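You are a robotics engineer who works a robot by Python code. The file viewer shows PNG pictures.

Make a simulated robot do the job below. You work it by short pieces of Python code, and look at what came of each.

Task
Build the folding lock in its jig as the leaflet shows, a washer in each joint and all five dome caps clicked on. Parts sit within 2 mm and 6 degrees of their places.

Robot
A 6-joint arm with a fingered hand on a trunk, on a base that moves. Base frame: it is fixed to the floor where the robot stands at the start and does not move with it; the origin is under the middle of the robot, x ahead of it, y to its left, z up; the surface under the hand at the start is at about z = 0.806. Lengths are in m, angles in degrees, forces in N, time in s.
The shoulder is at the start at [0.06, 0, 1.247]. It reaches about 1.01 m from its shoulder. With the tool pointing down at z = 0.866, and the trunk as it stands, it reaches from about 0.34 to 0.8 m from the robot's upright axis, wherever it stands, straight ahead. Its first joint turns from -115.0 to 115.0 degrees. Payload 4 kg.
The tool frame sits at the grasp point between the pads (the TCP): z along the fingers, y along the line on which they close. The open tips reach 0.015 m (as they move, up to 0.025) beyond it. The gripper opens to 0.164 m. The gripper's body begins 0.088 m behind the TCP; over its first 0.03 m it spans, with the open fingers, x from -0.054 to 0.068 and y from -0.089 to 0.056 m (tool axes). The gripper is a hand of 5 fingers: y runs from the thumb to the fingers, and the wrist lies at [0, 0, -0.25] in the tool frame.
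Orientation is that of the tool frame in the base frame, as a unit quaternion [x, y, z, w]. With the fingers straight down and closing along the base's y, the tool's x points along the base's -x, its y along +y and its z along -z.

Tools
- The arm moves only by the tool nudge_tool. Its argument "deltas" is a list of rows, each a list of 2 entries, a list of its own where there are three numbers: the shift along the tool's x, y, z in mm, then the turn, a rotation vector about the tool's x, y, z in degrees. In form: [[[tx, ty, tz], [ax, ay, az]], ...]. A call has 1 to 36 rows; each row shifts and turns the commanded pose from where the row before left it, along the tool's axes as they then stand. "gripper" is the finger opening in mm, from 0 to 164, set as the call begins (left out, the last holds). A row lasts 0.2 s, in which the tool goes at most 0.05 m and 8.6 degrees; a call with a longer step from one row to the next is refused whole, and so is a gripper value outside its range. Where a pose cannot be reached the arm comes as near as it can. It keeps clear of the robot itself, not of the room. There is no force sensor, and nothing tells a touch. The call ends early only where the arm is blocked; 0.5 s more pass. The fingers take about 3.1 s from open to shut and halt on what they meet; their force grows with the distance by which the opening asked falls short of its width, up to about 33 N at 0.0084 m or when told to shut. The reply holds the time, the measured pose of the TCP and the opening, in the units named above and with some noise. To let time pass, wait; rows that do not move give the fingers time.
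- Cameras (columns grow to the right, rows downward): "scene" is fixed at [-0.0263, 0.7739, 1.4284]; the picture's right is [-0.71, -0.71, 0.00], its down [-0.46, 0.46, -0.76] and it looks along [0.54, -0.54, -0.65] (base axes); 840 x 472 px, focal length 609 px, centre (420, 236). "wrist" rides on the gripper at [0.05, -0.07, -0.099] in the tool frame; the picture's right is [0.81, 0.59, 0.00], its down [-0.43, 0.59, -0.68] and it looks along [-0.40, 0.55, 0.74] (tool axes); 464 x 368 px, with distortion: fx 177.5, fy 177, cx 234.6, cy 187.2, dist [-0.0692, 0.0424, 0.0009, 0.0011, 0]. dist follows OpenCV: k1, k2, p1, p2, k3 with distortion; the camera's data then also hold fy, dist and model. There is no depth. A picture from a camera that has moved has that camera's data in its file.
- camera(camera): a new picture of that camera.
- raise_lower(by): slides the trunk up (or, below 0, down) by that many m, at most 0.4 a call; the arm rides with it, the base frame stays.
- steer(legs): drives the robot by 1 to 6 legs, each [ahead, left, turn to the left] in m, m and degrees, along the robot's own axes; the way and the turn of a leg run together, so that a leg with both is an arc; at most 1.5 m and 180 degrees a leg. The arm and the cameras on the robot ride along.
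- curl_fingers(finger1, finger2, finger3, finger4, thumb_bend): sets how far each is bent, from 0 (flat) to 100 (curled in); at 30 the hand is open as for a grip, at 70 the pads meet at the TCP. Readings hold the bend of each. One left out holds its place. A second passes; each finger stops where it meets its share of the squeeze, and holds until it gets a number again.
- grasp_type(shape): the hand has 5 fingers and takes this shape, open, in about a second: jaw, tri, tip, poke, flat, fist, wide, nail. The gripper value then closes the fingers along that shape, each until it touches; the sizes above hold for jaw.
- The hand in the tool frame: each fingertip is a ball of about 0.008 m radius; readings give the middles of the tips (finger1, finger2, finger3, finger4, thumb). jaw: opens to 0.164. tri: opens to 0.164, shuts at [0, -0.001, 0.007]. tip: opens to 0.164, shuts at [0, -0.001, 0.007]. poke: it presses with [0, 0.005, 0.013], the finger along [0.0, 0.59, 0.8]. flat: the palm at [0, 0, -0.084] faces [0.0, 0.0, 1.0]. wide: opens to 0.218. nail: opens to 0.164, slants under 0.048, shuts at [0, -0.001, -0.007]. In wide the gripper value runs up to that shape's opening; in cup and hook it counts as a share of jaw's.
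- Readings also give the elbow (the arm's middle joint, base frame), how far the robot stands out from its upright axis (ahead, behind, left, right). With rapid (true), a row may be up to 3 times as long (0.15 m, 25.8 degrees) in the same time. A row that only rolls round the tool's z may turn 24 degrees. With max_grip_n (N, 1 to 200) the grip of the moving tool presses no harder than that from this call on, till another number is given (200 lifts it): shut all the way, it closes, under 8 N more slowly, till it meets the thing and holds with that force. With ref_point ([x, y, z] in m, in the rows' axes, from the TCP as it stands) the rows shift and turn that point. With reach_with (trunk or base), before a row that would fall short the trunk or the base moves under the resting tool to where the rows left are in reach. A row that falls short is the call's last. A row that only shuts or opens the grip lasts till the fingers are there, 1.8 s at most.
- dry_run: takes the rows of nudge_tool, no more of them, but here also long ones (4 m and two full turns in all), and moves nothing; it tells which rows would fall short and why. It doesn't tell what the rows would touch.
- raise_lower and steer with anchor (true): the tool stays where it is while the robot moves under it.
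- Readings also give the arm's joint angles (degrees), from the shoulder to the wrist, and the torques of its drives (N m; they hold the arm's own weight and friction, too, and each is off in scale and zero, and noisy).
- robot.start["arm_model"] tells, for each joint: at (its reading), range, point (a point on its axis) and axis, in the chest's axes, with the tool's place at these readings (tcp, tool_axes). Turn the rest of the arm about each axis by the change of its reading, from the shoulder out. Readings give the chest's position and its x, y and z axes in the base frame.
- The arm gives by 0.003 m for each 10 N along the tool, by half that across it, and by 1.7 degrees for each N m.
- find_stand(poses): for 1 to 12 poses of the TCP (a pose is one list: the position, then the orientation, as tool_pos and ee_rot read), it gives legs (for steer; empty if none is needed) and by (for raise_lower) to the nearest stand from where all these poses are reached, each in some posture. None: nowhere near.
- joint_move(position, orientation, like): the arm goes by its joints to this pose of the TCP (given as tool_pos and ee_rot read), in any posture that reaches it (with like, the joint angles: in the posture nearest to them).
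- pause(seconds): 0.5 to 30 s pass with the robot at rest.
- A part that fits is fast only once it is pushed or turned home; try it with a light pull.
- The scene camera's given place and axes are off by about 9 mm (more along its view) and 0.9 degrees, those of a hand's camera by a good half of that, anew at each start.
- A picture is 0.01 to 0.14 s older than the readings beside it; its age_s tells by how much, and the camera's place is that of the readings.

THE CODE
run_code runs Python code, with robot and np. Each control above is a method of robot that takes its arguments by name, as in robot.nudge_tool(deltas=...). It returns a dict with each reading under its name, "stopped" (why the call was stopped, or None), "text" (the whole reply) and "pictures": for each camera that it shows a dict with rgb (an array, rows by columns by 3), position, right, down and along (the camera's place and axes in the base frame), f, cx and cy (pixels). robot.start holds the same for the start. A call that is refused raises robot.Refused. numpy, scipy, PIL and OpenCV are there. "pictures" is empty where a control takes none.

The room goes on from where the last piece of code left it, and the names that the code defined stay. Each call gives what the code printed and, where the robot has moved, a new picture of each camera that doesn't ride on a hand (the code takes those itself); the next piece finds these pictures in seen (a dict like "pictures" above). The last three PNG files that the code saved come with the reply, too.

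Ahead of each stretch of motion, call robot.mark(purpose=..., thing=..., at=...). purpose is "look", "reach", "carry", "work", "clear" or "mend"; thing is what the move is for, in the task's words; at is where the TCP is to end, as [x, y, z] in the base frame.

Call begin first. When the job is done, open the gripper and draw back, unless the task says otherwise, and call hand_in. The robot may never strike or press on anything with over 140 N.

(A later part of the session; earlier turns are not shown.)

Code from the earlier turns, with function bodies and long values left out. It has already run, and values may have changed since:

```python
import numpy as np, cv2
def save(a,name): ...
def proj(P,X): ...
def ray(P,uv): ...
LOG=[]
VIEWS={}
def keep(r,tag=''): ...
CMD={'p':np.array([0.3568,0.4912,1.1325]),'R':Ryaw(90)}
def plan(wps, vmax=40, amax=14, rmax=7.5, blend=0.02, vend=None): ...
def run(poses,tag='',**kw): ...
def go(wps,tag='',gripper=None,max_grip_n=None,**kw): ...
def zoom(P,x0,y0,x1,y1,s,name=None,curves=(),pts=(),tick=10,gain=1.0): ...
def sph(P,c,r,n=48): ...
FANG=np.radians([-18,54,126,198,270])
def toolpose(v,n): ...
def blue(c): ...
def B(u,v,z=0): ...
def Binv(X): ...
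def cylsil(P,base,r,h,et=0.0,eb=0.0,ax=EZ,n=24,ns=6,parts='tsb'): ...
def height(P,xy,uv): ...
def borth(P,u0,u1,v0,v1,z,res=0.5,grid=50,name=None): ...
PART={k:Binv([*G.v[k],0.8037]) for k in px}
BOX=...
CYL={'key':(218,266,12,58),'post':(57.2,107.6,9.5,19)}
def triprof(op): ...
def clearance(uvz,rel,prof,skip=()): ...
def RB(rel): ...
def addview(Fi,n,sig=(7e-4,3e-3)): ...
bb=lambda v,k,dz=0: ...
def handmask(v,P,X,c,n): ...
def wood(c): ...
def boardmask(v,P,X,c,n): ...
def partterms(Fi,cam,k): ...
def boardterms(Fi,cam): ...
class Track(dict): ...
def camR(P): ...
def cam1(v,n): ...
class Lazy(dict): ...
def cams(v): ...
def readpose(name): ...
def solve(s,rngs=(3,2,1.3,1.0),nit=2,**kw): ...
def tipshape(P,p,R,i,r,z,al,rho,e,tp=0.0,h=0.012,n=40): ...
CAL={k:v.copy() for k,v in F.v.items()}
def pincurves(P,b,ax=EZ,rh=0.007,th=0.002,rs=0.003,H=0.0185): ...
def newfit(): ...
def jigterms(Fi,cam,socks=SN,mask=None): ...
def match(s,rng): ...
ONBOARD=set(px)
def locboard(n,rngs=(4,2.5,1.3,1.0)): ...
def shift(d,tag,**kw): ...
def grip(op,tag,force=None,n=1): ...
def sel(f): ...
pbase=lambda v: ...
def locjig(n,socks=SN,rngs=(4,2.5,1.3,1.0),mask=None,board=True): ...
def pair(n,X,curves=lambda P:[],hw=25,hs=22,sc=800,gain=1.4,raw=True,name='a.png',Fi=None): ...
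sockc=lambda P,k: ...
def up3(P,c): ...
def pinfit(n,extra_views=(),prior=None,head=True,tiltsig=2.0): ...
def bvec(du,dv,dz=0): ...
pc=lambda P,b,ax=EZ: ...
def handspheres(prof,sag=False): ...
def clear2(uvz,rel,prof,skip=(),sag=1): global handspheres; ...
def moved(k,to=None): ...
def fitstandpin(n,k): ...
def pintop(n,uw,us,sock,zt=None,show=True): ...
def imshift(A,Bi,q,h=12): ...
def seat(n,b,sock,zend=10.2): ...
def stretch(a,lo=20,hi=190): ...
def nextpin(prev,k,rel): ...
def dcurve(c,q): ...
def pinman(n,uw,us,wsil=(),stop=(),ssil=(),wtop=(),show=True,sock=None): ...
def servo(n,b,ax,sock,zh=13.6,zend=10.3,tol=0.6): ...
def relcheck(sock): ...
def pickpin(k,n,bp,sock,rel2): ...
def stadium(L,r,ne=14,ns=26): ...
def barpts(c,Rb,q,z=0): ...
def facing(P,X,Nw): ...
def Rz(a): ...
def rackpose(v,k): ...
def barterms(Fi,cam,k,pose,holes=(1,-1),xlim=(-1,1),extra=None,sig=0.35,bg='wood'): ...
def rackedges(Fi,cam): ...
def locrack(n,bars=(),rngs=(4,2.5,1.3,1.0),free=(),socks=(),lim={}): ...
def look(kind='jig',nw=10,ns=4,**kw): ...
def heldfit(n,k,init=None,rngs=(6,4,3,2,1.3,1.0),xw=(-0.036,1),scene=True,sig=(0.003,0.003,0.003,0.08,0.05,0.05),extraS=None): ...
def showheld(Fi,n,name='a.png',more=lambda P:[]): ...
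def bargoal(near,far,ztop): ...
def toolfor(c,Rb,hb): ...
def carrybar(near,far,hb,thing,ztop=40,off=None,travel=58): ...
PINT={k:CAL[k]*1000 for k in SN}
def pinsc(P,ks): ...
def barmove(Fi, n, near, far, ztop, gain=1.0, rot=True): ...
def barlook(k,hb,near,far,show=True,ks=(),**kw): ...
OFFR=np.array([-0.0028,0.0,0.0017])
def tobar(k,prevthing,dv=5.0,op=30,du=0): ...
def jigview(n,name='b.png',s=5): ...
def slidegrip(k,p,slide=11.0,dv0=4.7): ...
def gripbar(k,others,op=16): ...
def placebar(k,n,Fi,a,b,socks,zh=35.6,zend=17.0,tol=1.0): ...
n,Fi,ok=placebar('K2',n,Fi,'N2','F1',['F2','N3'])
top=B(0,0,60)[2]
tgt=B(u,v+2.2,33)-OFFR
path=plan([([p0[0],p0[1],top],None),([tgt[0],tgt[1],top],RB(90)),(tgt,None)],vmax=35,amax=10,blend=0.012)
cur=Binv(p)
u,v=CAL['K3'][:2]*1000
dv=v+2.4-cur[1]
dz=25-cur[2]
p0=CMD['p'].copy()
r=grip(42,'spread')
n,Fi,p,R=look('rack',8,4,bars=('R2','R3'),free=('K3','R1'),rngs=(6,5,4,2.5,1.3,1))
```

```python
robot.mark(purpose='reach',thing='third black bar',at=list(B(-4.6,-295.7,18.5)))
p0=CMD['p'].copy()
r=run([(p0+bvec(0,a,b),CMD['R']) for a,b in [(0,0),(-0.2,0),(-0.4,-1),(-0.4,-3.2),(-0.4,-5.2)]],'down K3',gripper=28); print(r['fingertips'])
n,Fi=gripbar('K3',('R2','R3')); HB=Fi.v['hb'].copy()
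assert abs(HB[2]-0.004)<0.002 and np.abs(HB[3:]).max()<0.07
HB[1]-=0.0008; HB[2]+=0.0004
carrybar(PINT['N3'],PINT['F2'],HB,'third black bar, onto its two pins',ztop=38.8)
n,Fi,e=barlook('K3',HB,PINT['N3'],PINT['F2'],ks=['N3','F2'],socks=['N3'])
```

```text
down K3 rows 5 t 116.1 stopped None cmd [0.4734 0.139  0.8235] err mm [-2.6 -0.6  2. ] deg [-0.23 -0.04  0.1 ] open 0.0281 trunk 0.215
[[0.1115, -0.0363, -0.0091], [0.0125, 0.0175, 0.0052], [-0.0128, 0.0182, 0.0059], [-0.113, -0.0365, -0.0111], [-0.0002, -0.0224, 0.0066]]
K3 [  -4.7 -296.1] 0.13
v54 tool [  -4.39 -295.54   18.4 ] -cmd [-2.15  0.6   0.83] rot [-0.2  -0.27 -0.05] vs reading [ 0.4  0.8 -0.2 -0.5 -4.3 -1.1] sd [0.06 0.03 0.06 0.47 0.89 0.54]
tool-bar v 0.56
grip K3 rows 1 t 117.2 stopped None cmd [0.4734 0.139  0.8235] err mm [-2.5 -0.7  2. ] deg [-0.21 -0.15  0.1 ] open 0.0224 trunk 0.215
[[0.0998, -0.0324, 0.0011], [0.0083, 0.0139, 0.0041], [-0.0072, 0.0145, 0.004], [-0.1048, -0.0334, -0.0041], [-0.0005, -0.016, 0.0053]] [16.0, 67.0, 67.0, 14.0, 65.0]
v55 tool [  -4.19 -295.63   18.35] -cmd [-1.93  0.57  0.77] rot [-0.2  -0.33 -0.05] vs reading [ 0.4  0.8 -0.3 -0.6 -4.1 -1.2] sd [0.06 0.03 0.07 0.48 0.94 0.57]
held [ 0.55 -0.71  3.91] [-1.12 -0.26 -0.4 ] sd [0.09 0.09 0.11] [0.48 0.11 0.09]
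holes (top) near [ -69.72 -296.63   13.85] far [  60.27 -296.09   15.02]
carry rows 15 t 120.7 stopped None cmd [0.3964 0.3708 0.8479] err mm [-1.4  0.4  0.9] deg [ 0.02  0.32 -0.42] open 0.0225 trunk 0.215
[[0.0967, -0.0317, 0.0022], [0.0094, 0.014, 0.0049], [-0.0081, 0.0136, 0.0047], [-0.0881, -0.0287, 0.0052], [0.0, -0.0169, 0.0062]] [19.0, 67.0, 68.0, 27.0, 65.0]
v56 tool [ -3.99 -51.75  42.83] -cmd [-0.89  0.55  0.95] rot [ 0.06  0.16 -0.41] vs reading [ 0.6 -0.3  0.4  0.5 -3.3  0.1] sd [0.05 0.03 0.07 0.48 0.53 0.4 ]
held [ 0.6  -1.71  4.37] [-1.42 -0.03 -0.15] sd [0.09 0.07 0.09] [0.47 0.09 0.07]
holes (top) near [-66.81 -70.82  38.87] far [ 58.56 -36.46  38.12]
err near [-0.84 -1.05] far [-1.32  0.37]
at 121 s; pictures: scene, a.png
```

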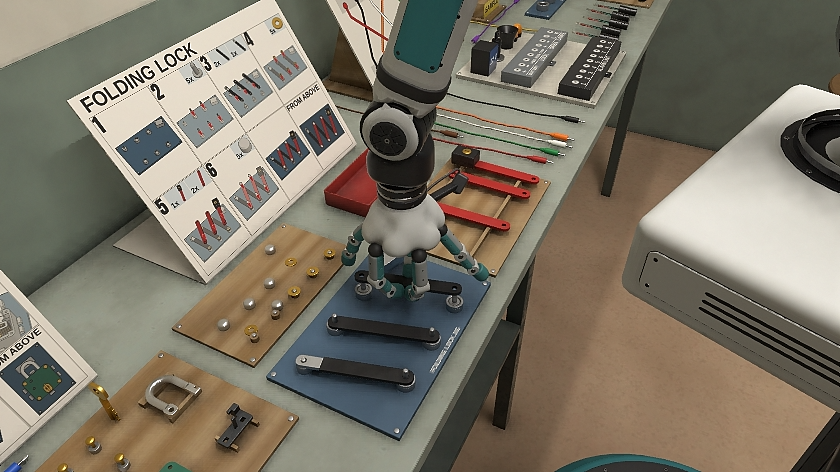

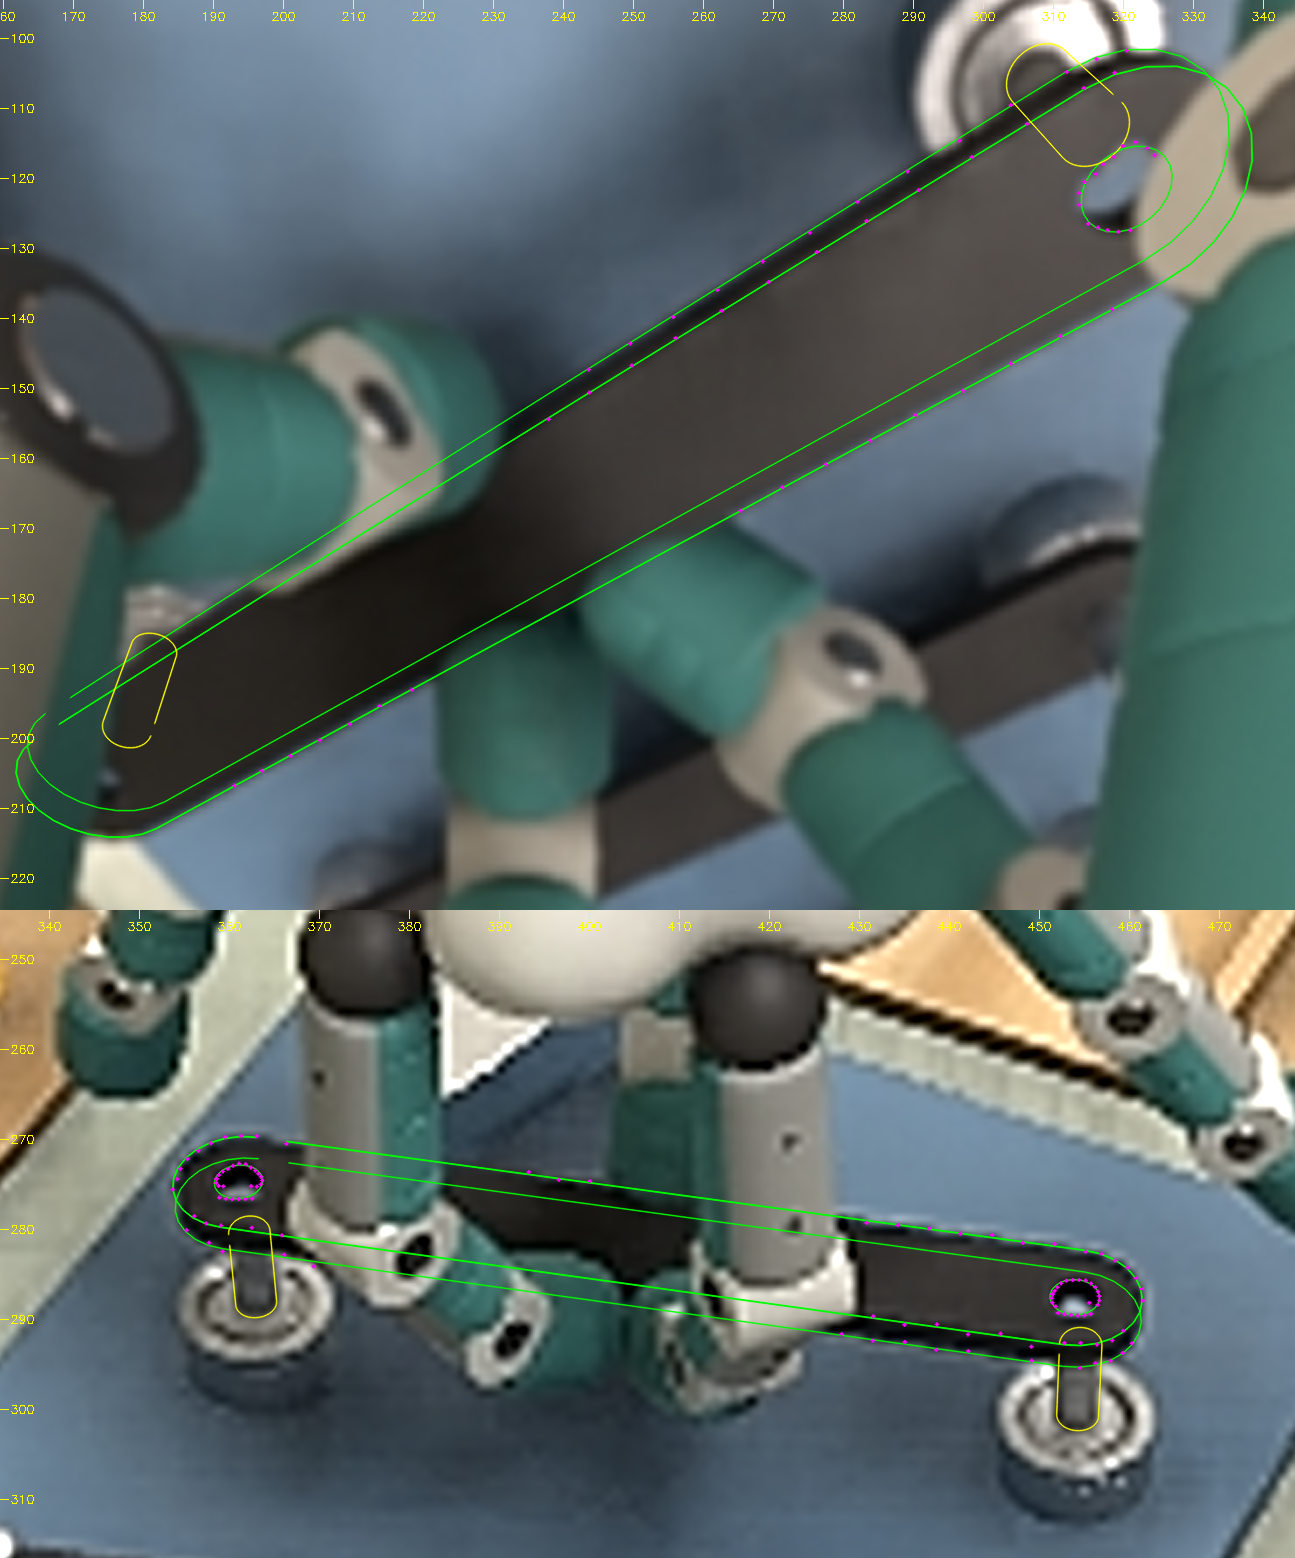

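```python
def showheld(Fi,n,name='a.png',more=lambda P:[]):
    c,Rb=Fi.pose(Fi.v); Sx=cam1(CAL,'S'+n); q=np.round(proj(Sx,c)[0])
    a=Fi.show(n,(160,95,345,225),4.67,gain=1.5,more=more(cam1(CAL,n))); b=Fi.show('S'+n,(q[0]-72,q[1]-36,q[0]+72,q[1]+36),6,gain=1.5,more=more(Sx)); w=min(a.shape[1],b.shape[1]); save(np.vstack([a[:,:w],b[:,:w]]),name)
n,Fi,ok=placebar('K3',n,Fi,'N3','F2',[]); print(ok)
```

```text
align K3 rows 2 t 121.6 stopped None cmd [0.3954 0.3702 0.845 ] err mm [-1.2  0.8 -0.4] deg [-0.04  0.12  0.01] open 0.0224 trunk 0.215
v57 tool [ -5.33 -51.84  39.4 ] -cmd [-1.13  0.7   0.42] rot [-0.03 -0.03 -0.08] vs reading [ 0.2 -0.   0.8 -0.7 -3.  -0.8] sd [0.08 0.05 0.09 0.55 0.54 0.44]
held [ 0.59 -1.92  4.4 ] [-1.76 -0.39  0.19] sd [0.08 0.07 0.09] [0.48 0.09 0.07]
holes (top) near [-67.8  -71.84  34.52] far [ 57.17 -36.05  35.58]
err near [ 0.1  -0.04] far [ 0.02 -0.04]
thread K3 rows 3 t 122.7 stopped None cmd [0.3955 0.3702 0.8379] err mm [-1.7  0.8  1.3] deg [ 0.21 -0.05 -0.14] open 0.0219 trunk 0.215
v58 tool [ -5.64 -51.99  33.06] -cmd [-1.44  0.43  1.13] rot [ 0.24 -0.23 -0.11] vs reading [ 0.7 -0.2 -0.2 -0.3 -3.3  0.2] sd [0.1  0.04 0.11 0.61 0.54 0.44]
held [ 0.64 -1.9   4.54] [-1.71  0.41  0.04] sd [0.12 0.07 0.09] [0.49 0.1  0.08]
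holes (top) near [-68.14 -72.12  28.9 ] far [ 56.76 -36.06  28.23]
err near [0.48 0.25] far [ 0.47 -0.02]
seat K3 rows 3 t 123.6 stopped None cmd [0.3957 0.3703 0.8263] err mm [-2.4  0.5  0.2] deg [ 0.21 -0.05 -0.14] open 0.0227 trunk 0.215
v59 tool [ -5.   -51.75  21.22] -cmd [-1.1   0.72  0.85] rot [ 0.28 -0.24 -0.08] vs reading [ 0.7  0.2  0.5  0.7 -3.9  1.2] sd [0.18 0.04 0.2  0.84 0.6  0.49]
held [ 0.42 -2.6   3.68] [-1.06 -0.1   0.35] sd [0.13 0.08 0.1 ] [0.5  0.11 0.08]
holes (top) near [-67.17 -72.18  17.31] far [ 57.89 -36.72  17.88]
err near [-0.53  0.35] far [-0.71  0.68]
True
at 124 s; pictures: scene, a.png
```

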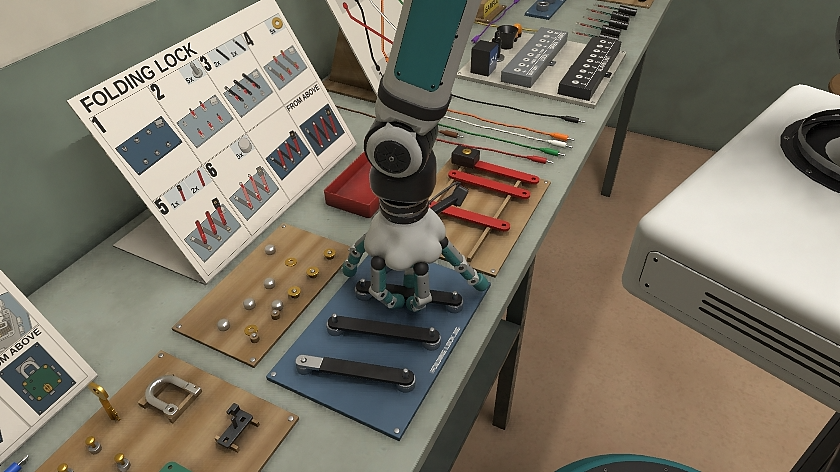

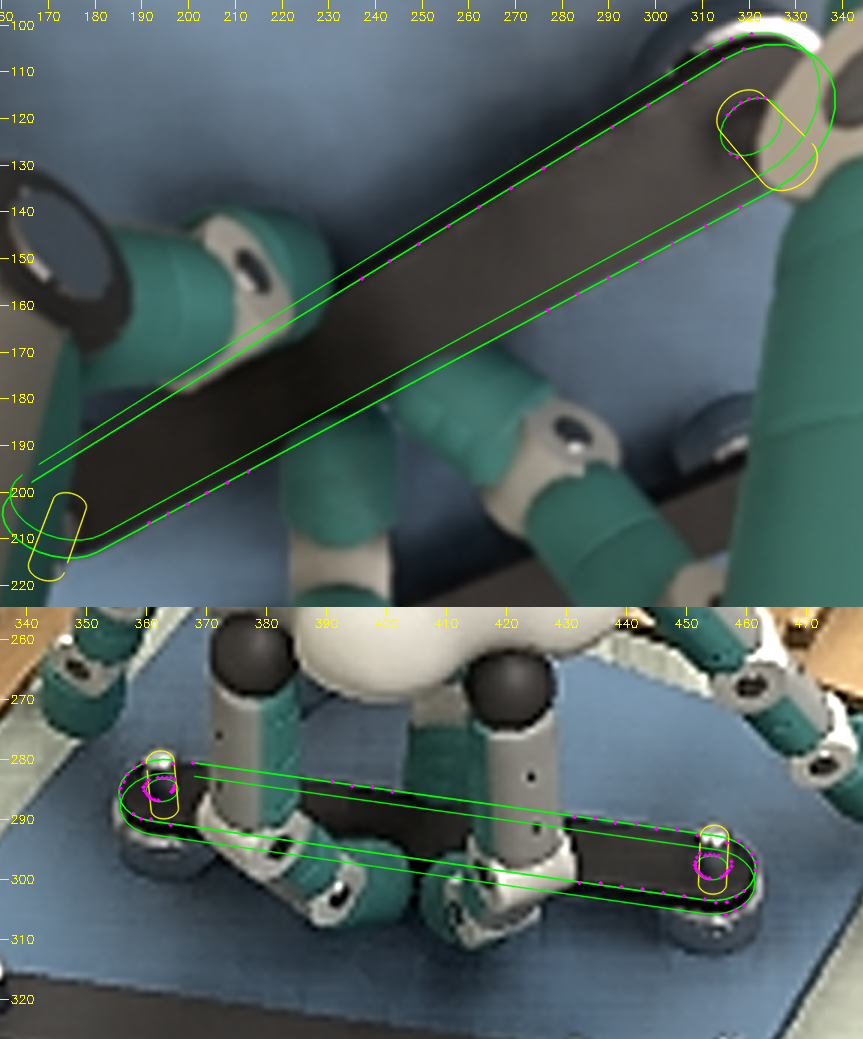

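```python
def onplane(P,uv,p,R,i,lat):
    er=R@np.array([np.cos(FANG[i]),np.sin(FANG[i]),0]); et=np.cross(R[:,2],er); sgn=np.sign((P['position']-p)@et); o=p+et*lat*sgn
    d=ray(P,uv)[0]; X=P['position']+d*((o-P['position'])@et)/(d@et); return np.round([(X-p)@er*1000,(X-p)@R[:,2]*1000],1)
p,R=toolpose(CAL,'v37'); W=cam1(CAL,'v37'); Sx=cam1(CAL,'S')
for lat in(0.007,0.009,0.0105):
    print(lat,'f2 DIP',onplane(W,(296.8,197),p,R,1,lat),'thumb DIP',onplane(W,(193.3,132),p,R,4,lat),'thumb PIP',onplane(W,(140.5,126),p,R,4,lat+0.001),'f3 DIP',onplane(Sx,(424.5,228.5),p,R,2,lat),'f3 PIP',onplane(Sx,(412.3,217.8),p,R,2,lat+0.001),'knuckle',onplane(Sx,(419.2,183.5),p,R,2,0))
    print('   f1 DIP',onplane(Sx,(516.5,220.3),p,R,0,lat),'f1 PIP',onplane(Sx,(502.6,205.4),p,R,0,lat+0.001))
def fingercurves(P,p,R,i,ch):
    er=R@np.array([np.cos(FANG[i]),np.sin(FANG[i]),0]); return [proj(P,sph(P,p+er*r/1000+R[:,2]*z/1000,q/1000)) for r,z,q in ch]
ch=[(24.8,-5.2,10),(35,-7.3,10.3),(45,-11.5,9),(62,-33,10)]
a=zoom(Sx|{'rgb':VIEWS['v37']['S']['rgb']},395,195,470,250,12,curves=fingercurves(Sx,p,R,2,ch)+fingercurves(Sx,p,R,1,ch),gain=1.3)
b=zoom(W,240,165,340,250,7.77,curves=fingercurves(W,p,R,1,ch),gain=1.3); save(np.hstack([a[:660],b[:660]]),'a.png')
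```

```text
0.007 f2 DIP [ 44.5 -12.1] thumb DIP [ 44.6 -10.2] thumb PIP [ 64.2 -39.7] f3 DIP [ 43.8 -10.7] f3 PIP [ 63.6 -39. ] knuckle [ 48.1 -88.4]
   f1 DIP [ 99.7 -22.4] f1 PIP [ 77.6 -47.9]
0.009 f2 DIP [ 42.6 -14.5] thumb DIP [ 45.6 -14.4] thumb PIP [ 64.2 -42.5] f3 DIP [ 44.9 -12.6] f3 PIP [ 64.6 -40.8] knuckle [ 48.1 -88.4]
   f1 DIP [ 99.6 -24. ] f1 PIP [ 77.6 -49.5]
0.0105 f2 DIP [ 41.2 -16.3] thumb DIP [ 46.4 -17.5] thumb PIP [ 64.2 -44.6] f3 DIP [ 45.6 -14. ] f3 PIP [ 65.3 -42.2] knuckle [ 48.1 -88.4]
   f1 DIP [ 99.5 -25.2] f1 PIP [ 77.6 -50.7]
at 124 s; pictures: a.png
```

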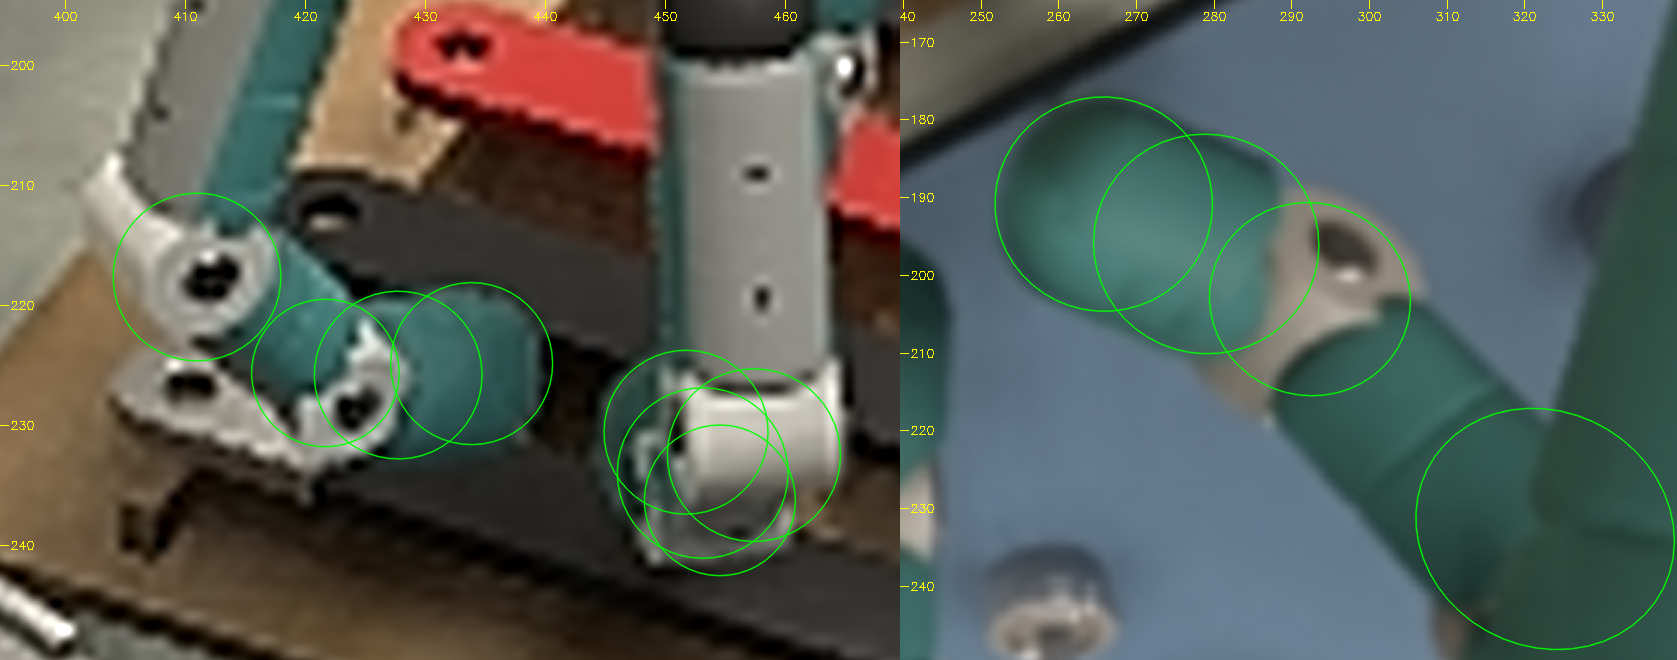

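```python
def nailprof(op): d=(op-31.6)/2; return [(25+d,-5.5,9.8),(36+d,-8,10),(44.5+d,-12,8.7),(64+d*0.7,-40,10),(48,-88,12)]
for k in ('Wa','Wb','W3','W4','W5'): CYL[k]=(*(CAL[k]*1000),9,-0.3 if k[1] in 'ab' else 9.3)
for k in ('C1','C2','C3','C4','C5'): CYL[k]=(*PART[k][:2],8.1,4); CYL[k+'t']=(*PART[k][:2],5.5,8)
def addbar(name,a,b,top):
    for j,t in enumerate(np.linspace(0,1,14)): CYL['%s_%d'%(name,j)]=(*(np.array(a)*(1-t)+np.array(b)*t),10.3,top)
addbar('K1',PINT['N1'],PINT['post'],17);addbar('K2',PINT['N2'],PINT['F1'],17);addbar('K3',PINT['N3'],PINT['F2'],17)
BOX['rackbars']=(-80,70,-415,-243,13); BOX['rails']=(-52,60,-415,-166,8)
def scan(k,z,op,skip=(),rels=range(-150,190,5),sag=0,uv=None,top=6):
    uv=CYL[k][:2] if uv is None else uv
    o=[(clear2([*uv,z],rel,nailprof(op),(k,k+'t')+tuple(skip),sag)[0],rel) for rel in rels]
    print(k,[(rel,c) for c,rel in sorted(o,reverse=True)[:top]])
scan('Wb',2.5,26); scan('Wa',2.5,26)
for k,i in(('W3',2),('W4',3),('W5',4)): scan(k,11.5,26,('peg%d'%i,'pegtip%d'%i))
print('after pegs are empty'); scan('Wb',2.5,26,('W3','W4','W5')); 
for k in('C1','C2','C3','C4','C5'): scan(k,2.5,24,('W3','W4','W5','Wa','Wb'))
```

```text
Wb [(50, (0.8, 'C3t', 1)), (60, (0.7, 'C3t', 1)), (55, (0.3, 'C3t', 1)), (155, (-0.3, 'C4', 4)), (45, (-0.5, 'C4t', 2)), (-60, (-1.2, 'seat', 3))]
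Wa [(-115, (4.7, 'C5', 1)), (-110, (4.6, 'peg1', 2)), (-120, (2.0, 'C5t', 1)), (-105, (1.8, 'peg1', 2)), (20, (1.5, 'W4', 3)), (25, (1.4, 'C1', 2))]
W3 [(155, (8.3, 'C5t', 2)), (-5, (7.7, 'C5t', 1)), (150, (6.6, 'C5t', 2)), (160, (6.5, 'C3t', 4)), (0, (6.1, 'C5t', 1)), (145, (5.0, 'C5t', 2))]
W4 [(0, (13.9, 'Wb', 2)), (5, (12.6, 'Wb', 2)), (185, (11.9, 'Wb', 4)), (10, (11.7, 'Wb', 2)), (-5, (11.4, 'seat', 3)), (180, (11.1, 'Wb', 4))]
W5 [(-10, (12.1, 'seat', 4)), (-135, (10.9, 'seat', 2)), (-150, (10.9, 'seat', 2)), (-5, (10.8, 'seat', 4)), (5, (10.6, 'seat', 4)), (-140, (10.6, 'seat', 2))]
after pegs are empty
Wb [(50, (0.8, 'C3t', 1)), (60, (0.7, 'C3t', 1)), (-25, (0.3, 'C4', 1)), (55, (0.3, 'C3t', 1)), (0, (-0.0, 'pegtip3', 4)), (155, (-0.3, 'C4', 4))]
C1 [(175, (14.1, 'peg0', 1)), (35, (13.1, 'pegtip1', 4)), (180, (12.9, 'pegtip1', 1)), (40, (12.5, 'pegtip1', 4)), (30, (12.0, 'bolt', 0)), (45, (11.1, 'C2', 4))]
C2 [(-25, (4.7, 'peg1', 4)), (-30, (3.6, 'C3', 2)), (-75, (3.1, 'C3', 2)), (-80, (2.6, 'C1', 4)), (-20, (2.0, 'peg1', 4)), (-35, (1.5, 'C3', 2))]
C3 [(25, (6.8, 'C2', 1)), (20, (4.5, 'peg2', 4)), (30, (4.5, 'C2', 1)), (-65, (4.0, 'C2', 4)), (-60, (3.6, 'sockF2', 3)), (-20, (2.3, 'peg2', 4))]
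C4 [(-5, (5.1, 'leaflet', 1)), (-10, (2.9, 'leaflet', 1)), (15, (1.0, 'leaflet', 2)), (-15, (1.0, 'leaflet', 1)), (-20, (-0.5, 'leaflet', 1)), (-25, (-1.6, 'leaflet', 1))]
C5 [(25, (1.7, 'K1_13', 0)), (20, (-0.8, 'peg4', 3)), (5, (-1.7, 'C2t', 1)), (120, (-3.2, 'peg1', 2)), (-120, (-3.3, 'peg2', 1)), (-95, (-3.6, 'peg1', 4))]
at 124 s; pictures: none, as the robot has not moved
```

```python
robot.mark(purpose='clear',thing='third black bar on its pins',at=list(CMD['p']+[0,0,0.04]))
grip(30,'release')
robot.mark(purpose='reach',thing='first washer',at=list(B(*CAL['Wb']*1000,3)))
p0=CMD['p'].copy()
go([([p0[0],p0[1],B(0,0,68)[2]],None),(B(30,-52,72),RB(85))],'rise',vmax=25,amax=10,blend=0.014)
r=robot.grasp_type(shape='nail'); keep(r,'nail')
OFF=np.array([-0.0018,-0.0007,0.0012])
t=B(*CAL['Wb']*1000,24)-OFF
r=go([(t+[0,0,0.036],RB(54)),(t,None)],'over Wb',gripper=25,vmax=17,amax=6,blend=0.02); print(r['fingertips'],r['bend'])
n,Fi,p,R=look('board',8,4)
Fi.show(n,(60,20,380,260),4.2,'a.png',gain=1.2); jigview(n,s=4)
```

```text
release rows 1 t 125.1 stopped None cmd [0.3957 0.3703 0.8263] err mm [-2.5  0.5 -0. ] deg [ 0.21 -0.05 -0.14] open 0.0305 trunk 0.215
rise rows 7 t 126.9 stopped None cmd [0.4279 0.3817 0.878 ] err mm [-1.2  1.3  0.6] deg [-0.21 -0.14 -0.33] open 0.0303 trunk 0.215
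over Wb rows 14 t 131.2 stopped None cmd [0.5816 0.4382 0.8288] err mm [-2.2  0.2  0.1] deg [-0.32  0.17 -0.26] open 0.025 trunk 0.215
[[0.1123, -0.0362, -0.0104], [0.0124, 0.0155, -0.0067], [-0.0129, 0.0154, -0.0068], [-0.1104, -0.0362, -0.0078], [-0.0006, -0.0209, -0.0078]] [0.0, 70.0, 70.0, 2.0, 58.0]
v60 tool [191.66 -46.02  22.87] -cmd [-1.95 -0.39  0.07] rot [-0.15  0.1  -0.39] vs reading [ 0.6 -1.  -0.1  2.3 -1.1 -1.7] sd [0.03 0.03 0.06 0.78 0.89 0.59]
at 131 s; pictures: scene, a.png, b.png
```

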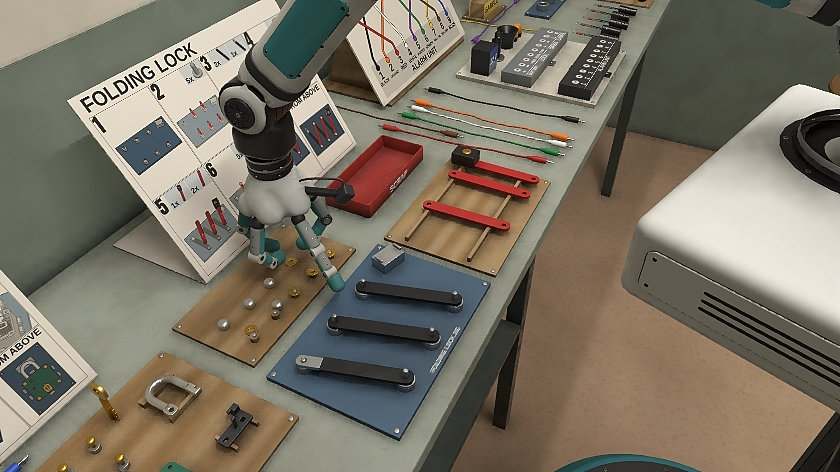

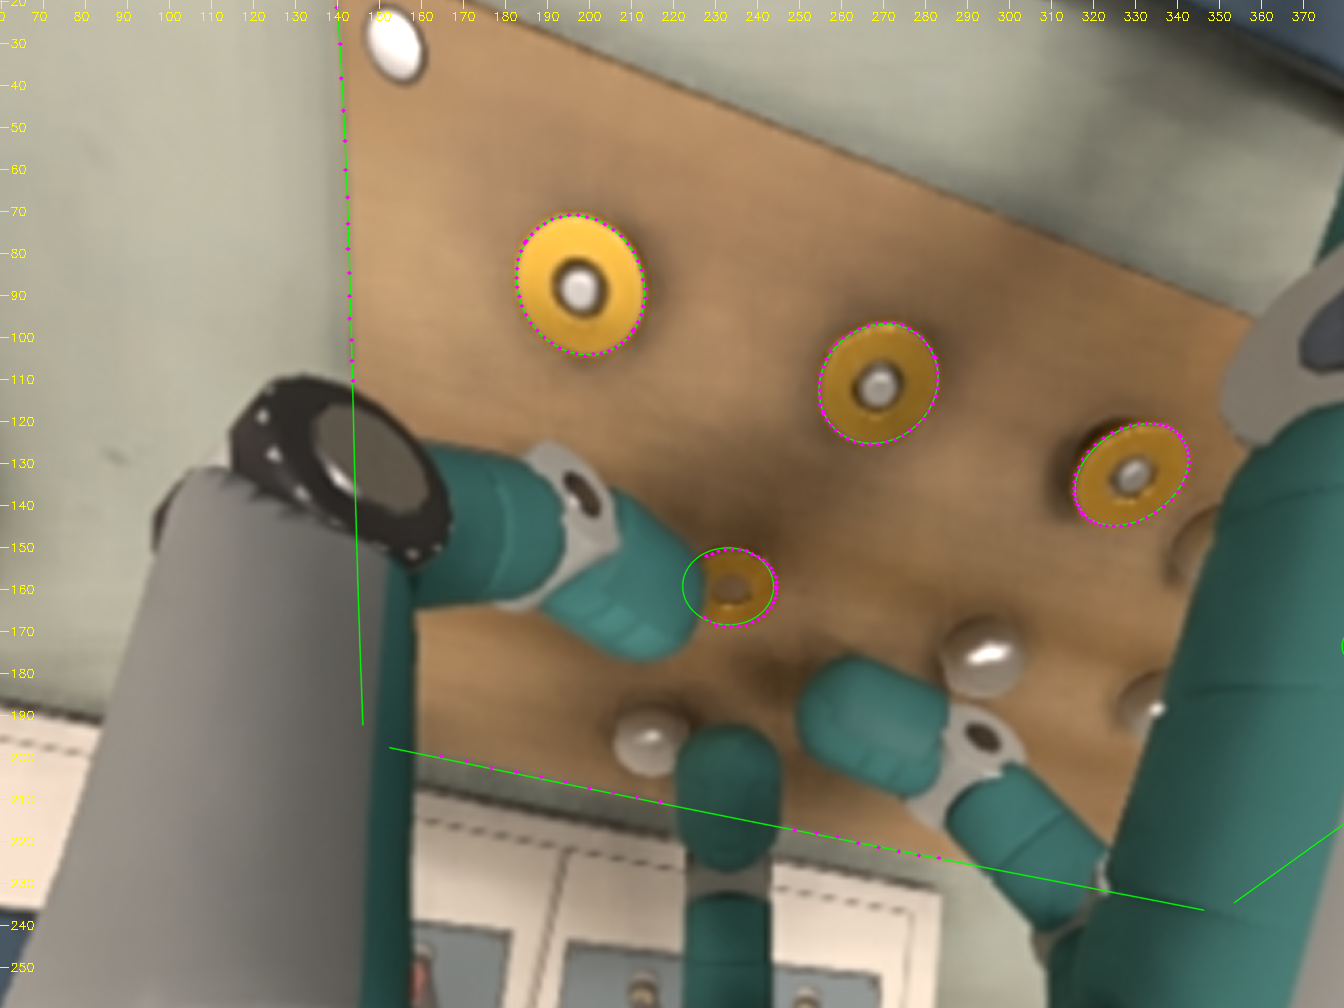

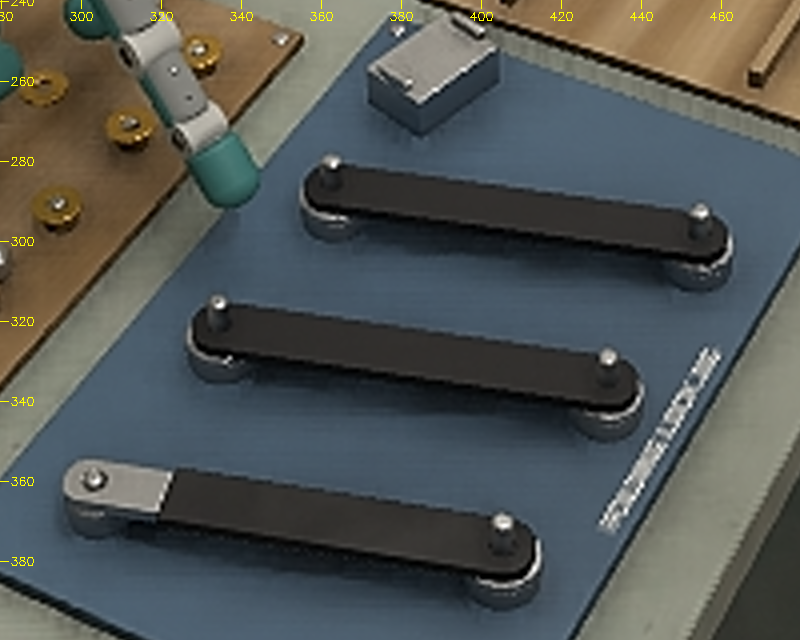

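```python
import inspect
print(CMD, Binv(CMD['p']))
print(ONBOARD)
```

```text
{'p': array([0.58157914, 0.43824973, 0.8287709 ]), 'R': array([[-0.95143891,  0.30783762,  0.        ],
       [ 0.30783762,  0.95143891,  0.        ],
       [ 0.        ,  0.        , -1.        ]])} [193.6339158  -46.25630496  22.8       ]
{'C1', 'W5', 'W3', 'W4', 'Wb', 'C2', 'C4', 'C3', 'Wa', 'C5'}
at 131 s; pictures: none, as the robot has not moved
```

```python
P=cam1(CAL,n); save(zoom(P,0,0,464,368,2.5),'a.png')
P=cam1(CAL,'S'+n); save(zoom(P,0,0,840,472,1.8),'b.png')
pair(n,B(191.7,-46.4,0),name='c.png',hw=50,hs=50,sc=700,raw=False)
```

```text
at 131 s; pictures: a.png, b.png, c.png
```

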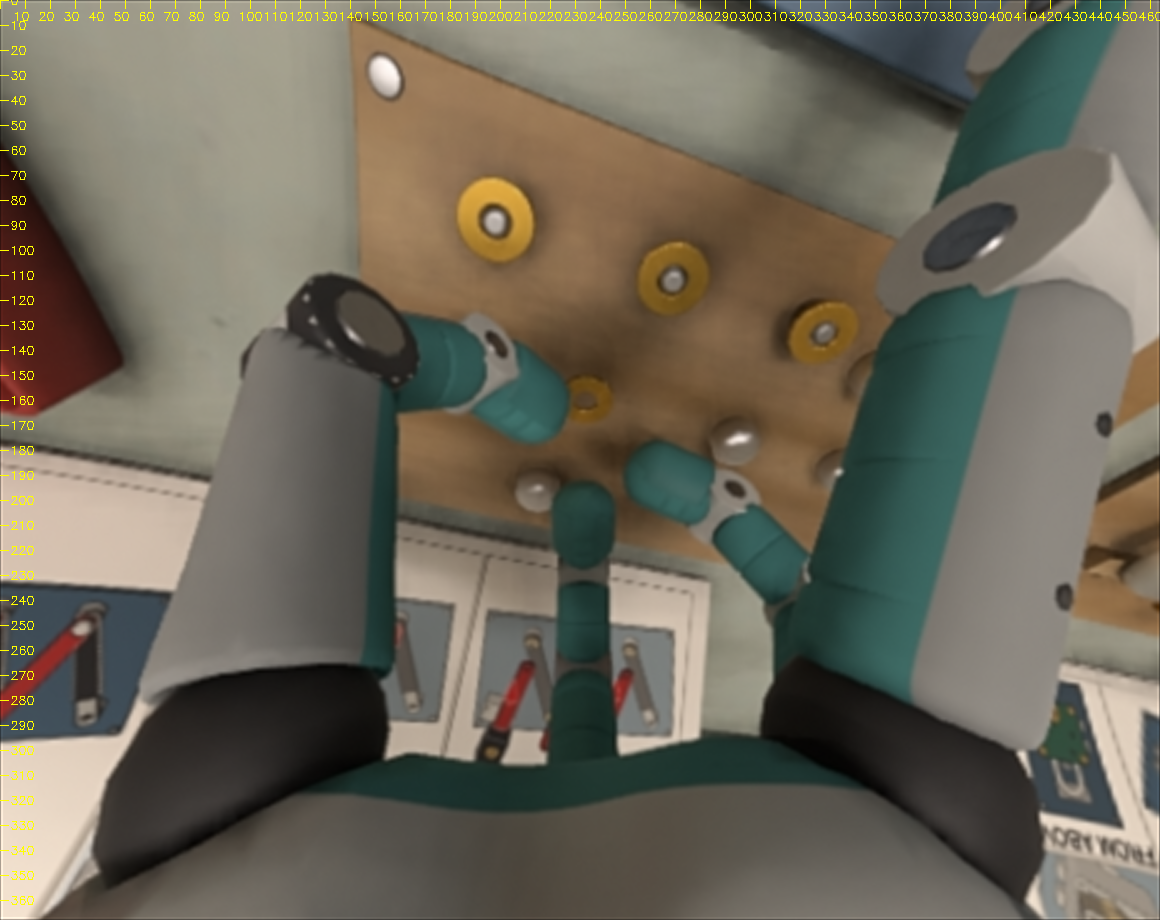

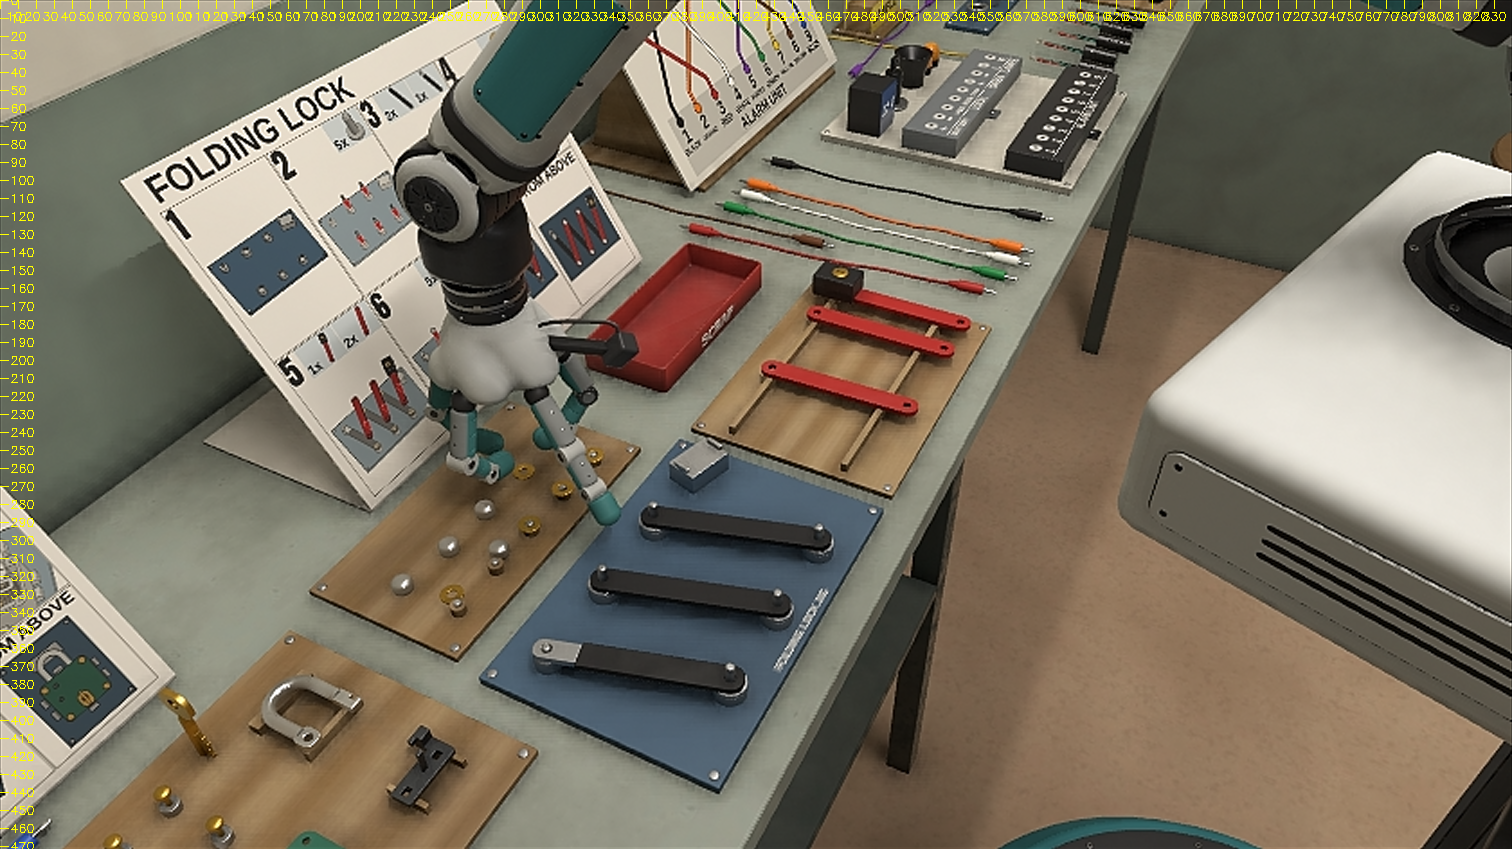

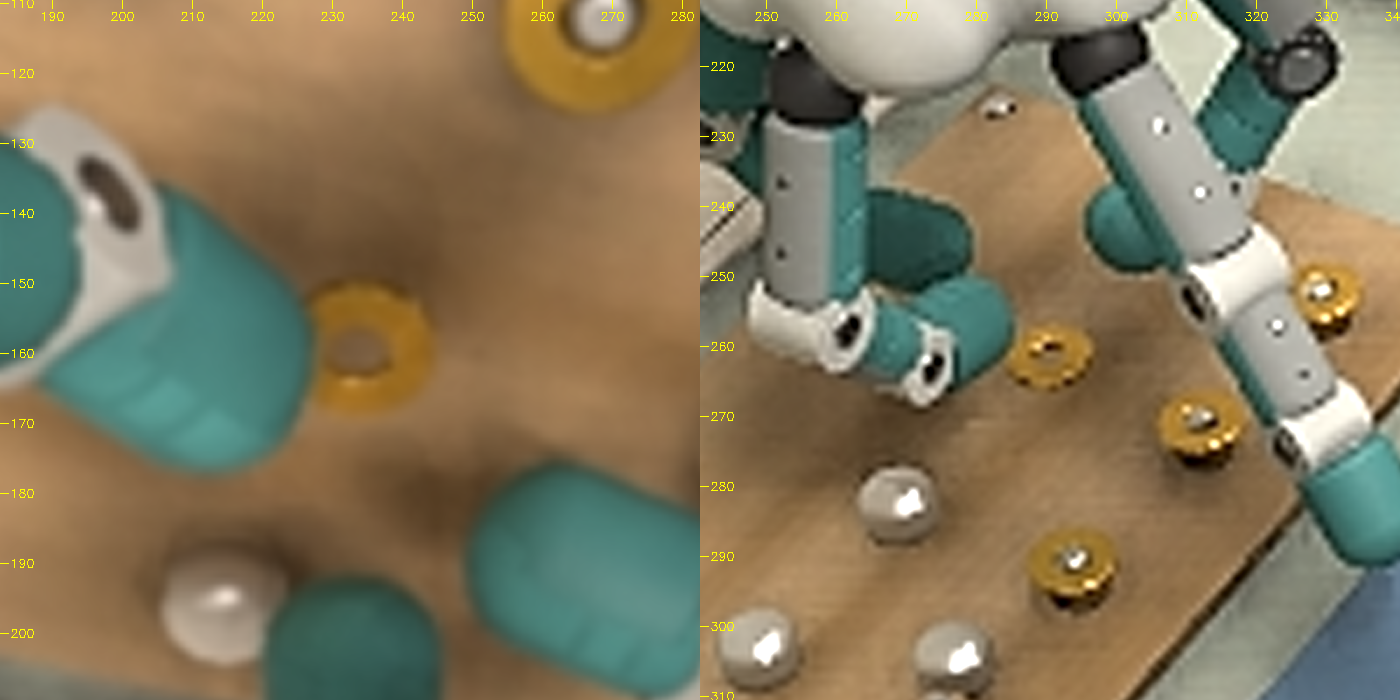

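```python
cur=Binv(p); print(cur)
robot.mark(purpose='reach',thing='first washer',at=list(B(191.7,-46.4,2)))
d=np.array([191.7,-46.4,1.0])-cur
r=go([(CMD['p']+bvec(*d),None)],'down Wb',vmax=9,amax=4,vend=1.5); print(r['fingertips'],r['bend'],r['joint torques'])
n,Fi,p,R=look('board',8,4)
pair(n,B(191.7,-46.4,0),name='a.png',hw=50,hs=40,sc=800,raw=False)
```

```text
[191.65734944 -46.02091753  22.87367653]
down Wb rows 4 t 132.5 stopped None cmd [0.5817 0.4379 0.8069] err mm [-1.2 -0.3  0.5] deg [-0.32  0.17 -0.26] open 0.025 trunk 0.215
[[0.1123, -0.0362, -0.0104], [0.0122, 0.0156, -0.0088], [-0.0129, 0.0154, -0.0068], [-0.1104, -0.0362, -0.0078], [-0.0006, -0.0209, -0.0078]] [0.0, 70.0, 70.0, 3.0, 58.0] [0.78, -26.87, -0.29, -9.95, -0.09, 0.07, -0.07]
v61 tool [192.44 -45.71   0.87] -cmd [-1.47  0.49 -0.06] rot [-0.16  0.1  -0.42] vs reading [ 0.4  0.1 -0.4  1.2 -0.6 -3. ] sd [0.03 0.03 0.05 0.56 0.77 0.59]
at 133 s; pictures: scene, a.png
```

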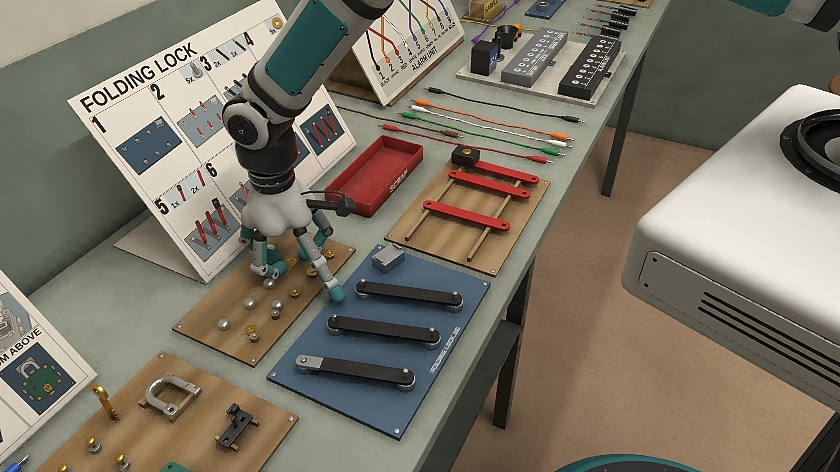

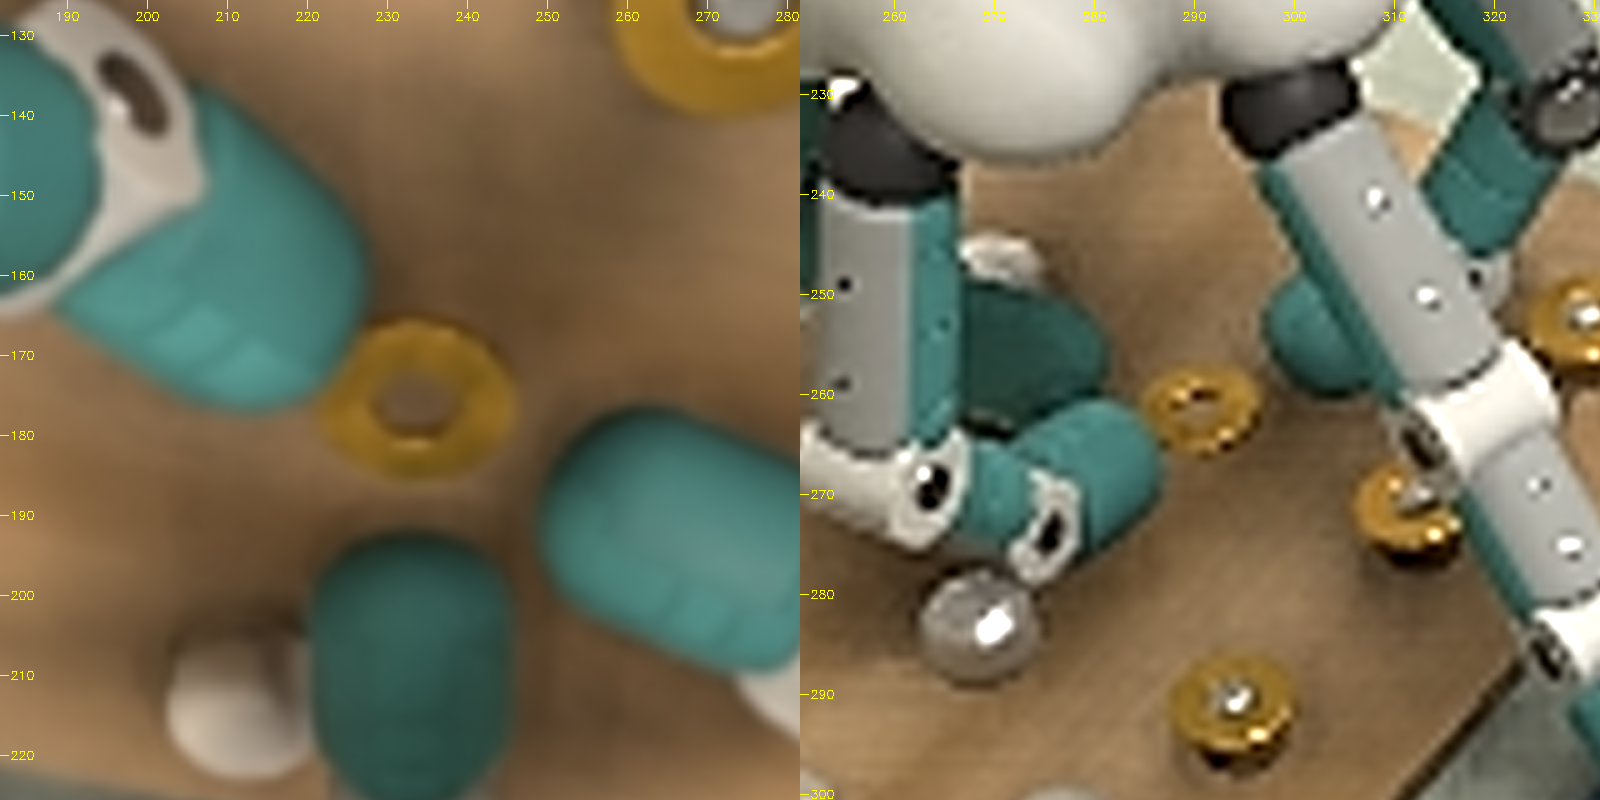

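```python
out=[]
for m in ('v60','v61'):
    P=cam1(CAL,'S'+m); out.append(zoom(P,245,235,305,295,12,gain=1.3,curves=[proj(P,cylsil(P,bb(CAL,'C3'),*CAL['cap'],ns=2))]))
save(np.hstack(out),'a.png')
out=[]
for m in ('v60','v61'):
    P=cam1(CAL,m); out.append(zoom(P,230,150,350,270,6,gain=1.3,curves=[proj(P,cylsil(P,bb(CAL,'C3'),*CAL['cap'],ns=2))]))
save(np.hstack(out),'b.png')
for d in LOG[-4:]: print(d['tag'],d['fingertips'],d['bend'])
```

```text
rise [[0.1125, -0.0375, -0.0112], [0.0131, 0.0177, 0.0053], [-0.0137, 0.0174, 0.0057], [-0.111, -0.0363, -0.0091], [-0.0001, -0.0222, 0.0058]] [0.0, 63.0, 63.0, 0.0, 63.0]
nail [[0.1125, -0.0375, -0.0112], [0.0513, 0.0712, 0.007], [-0.052, 0.0717, 0.006], [-0.111, -0.0363, -0.0091], [-0.0004, -0.0884, 0.0055]] [0.0, 31.0, 31.0, 0.0, 33.0]
over Wb [[0.1123, -0.0362, -0.0104], [0.0124, 0.0155, -0.0067], [-0.0129, 0.0154, -0.0068], [-0.1104, -0.0362, -0.0078], [-0.0006, -0.0209, -0.0078]] [0.0, 70.0, 70.0, 2.0, 58.0]
down Wb [[0.1123, -0.0362, -0.0104], [0.0122, 0.0156, -0.0088], [-0.0129, 0.0154, -0.0068], [-0.1104, -0.0362, -0.0078], [-0.0006, -0.0209, -0.0078]] [0.0, 70.0, 70.0, 3.0, 58.0]
at 133 s; pictures: a.png, b.png
```

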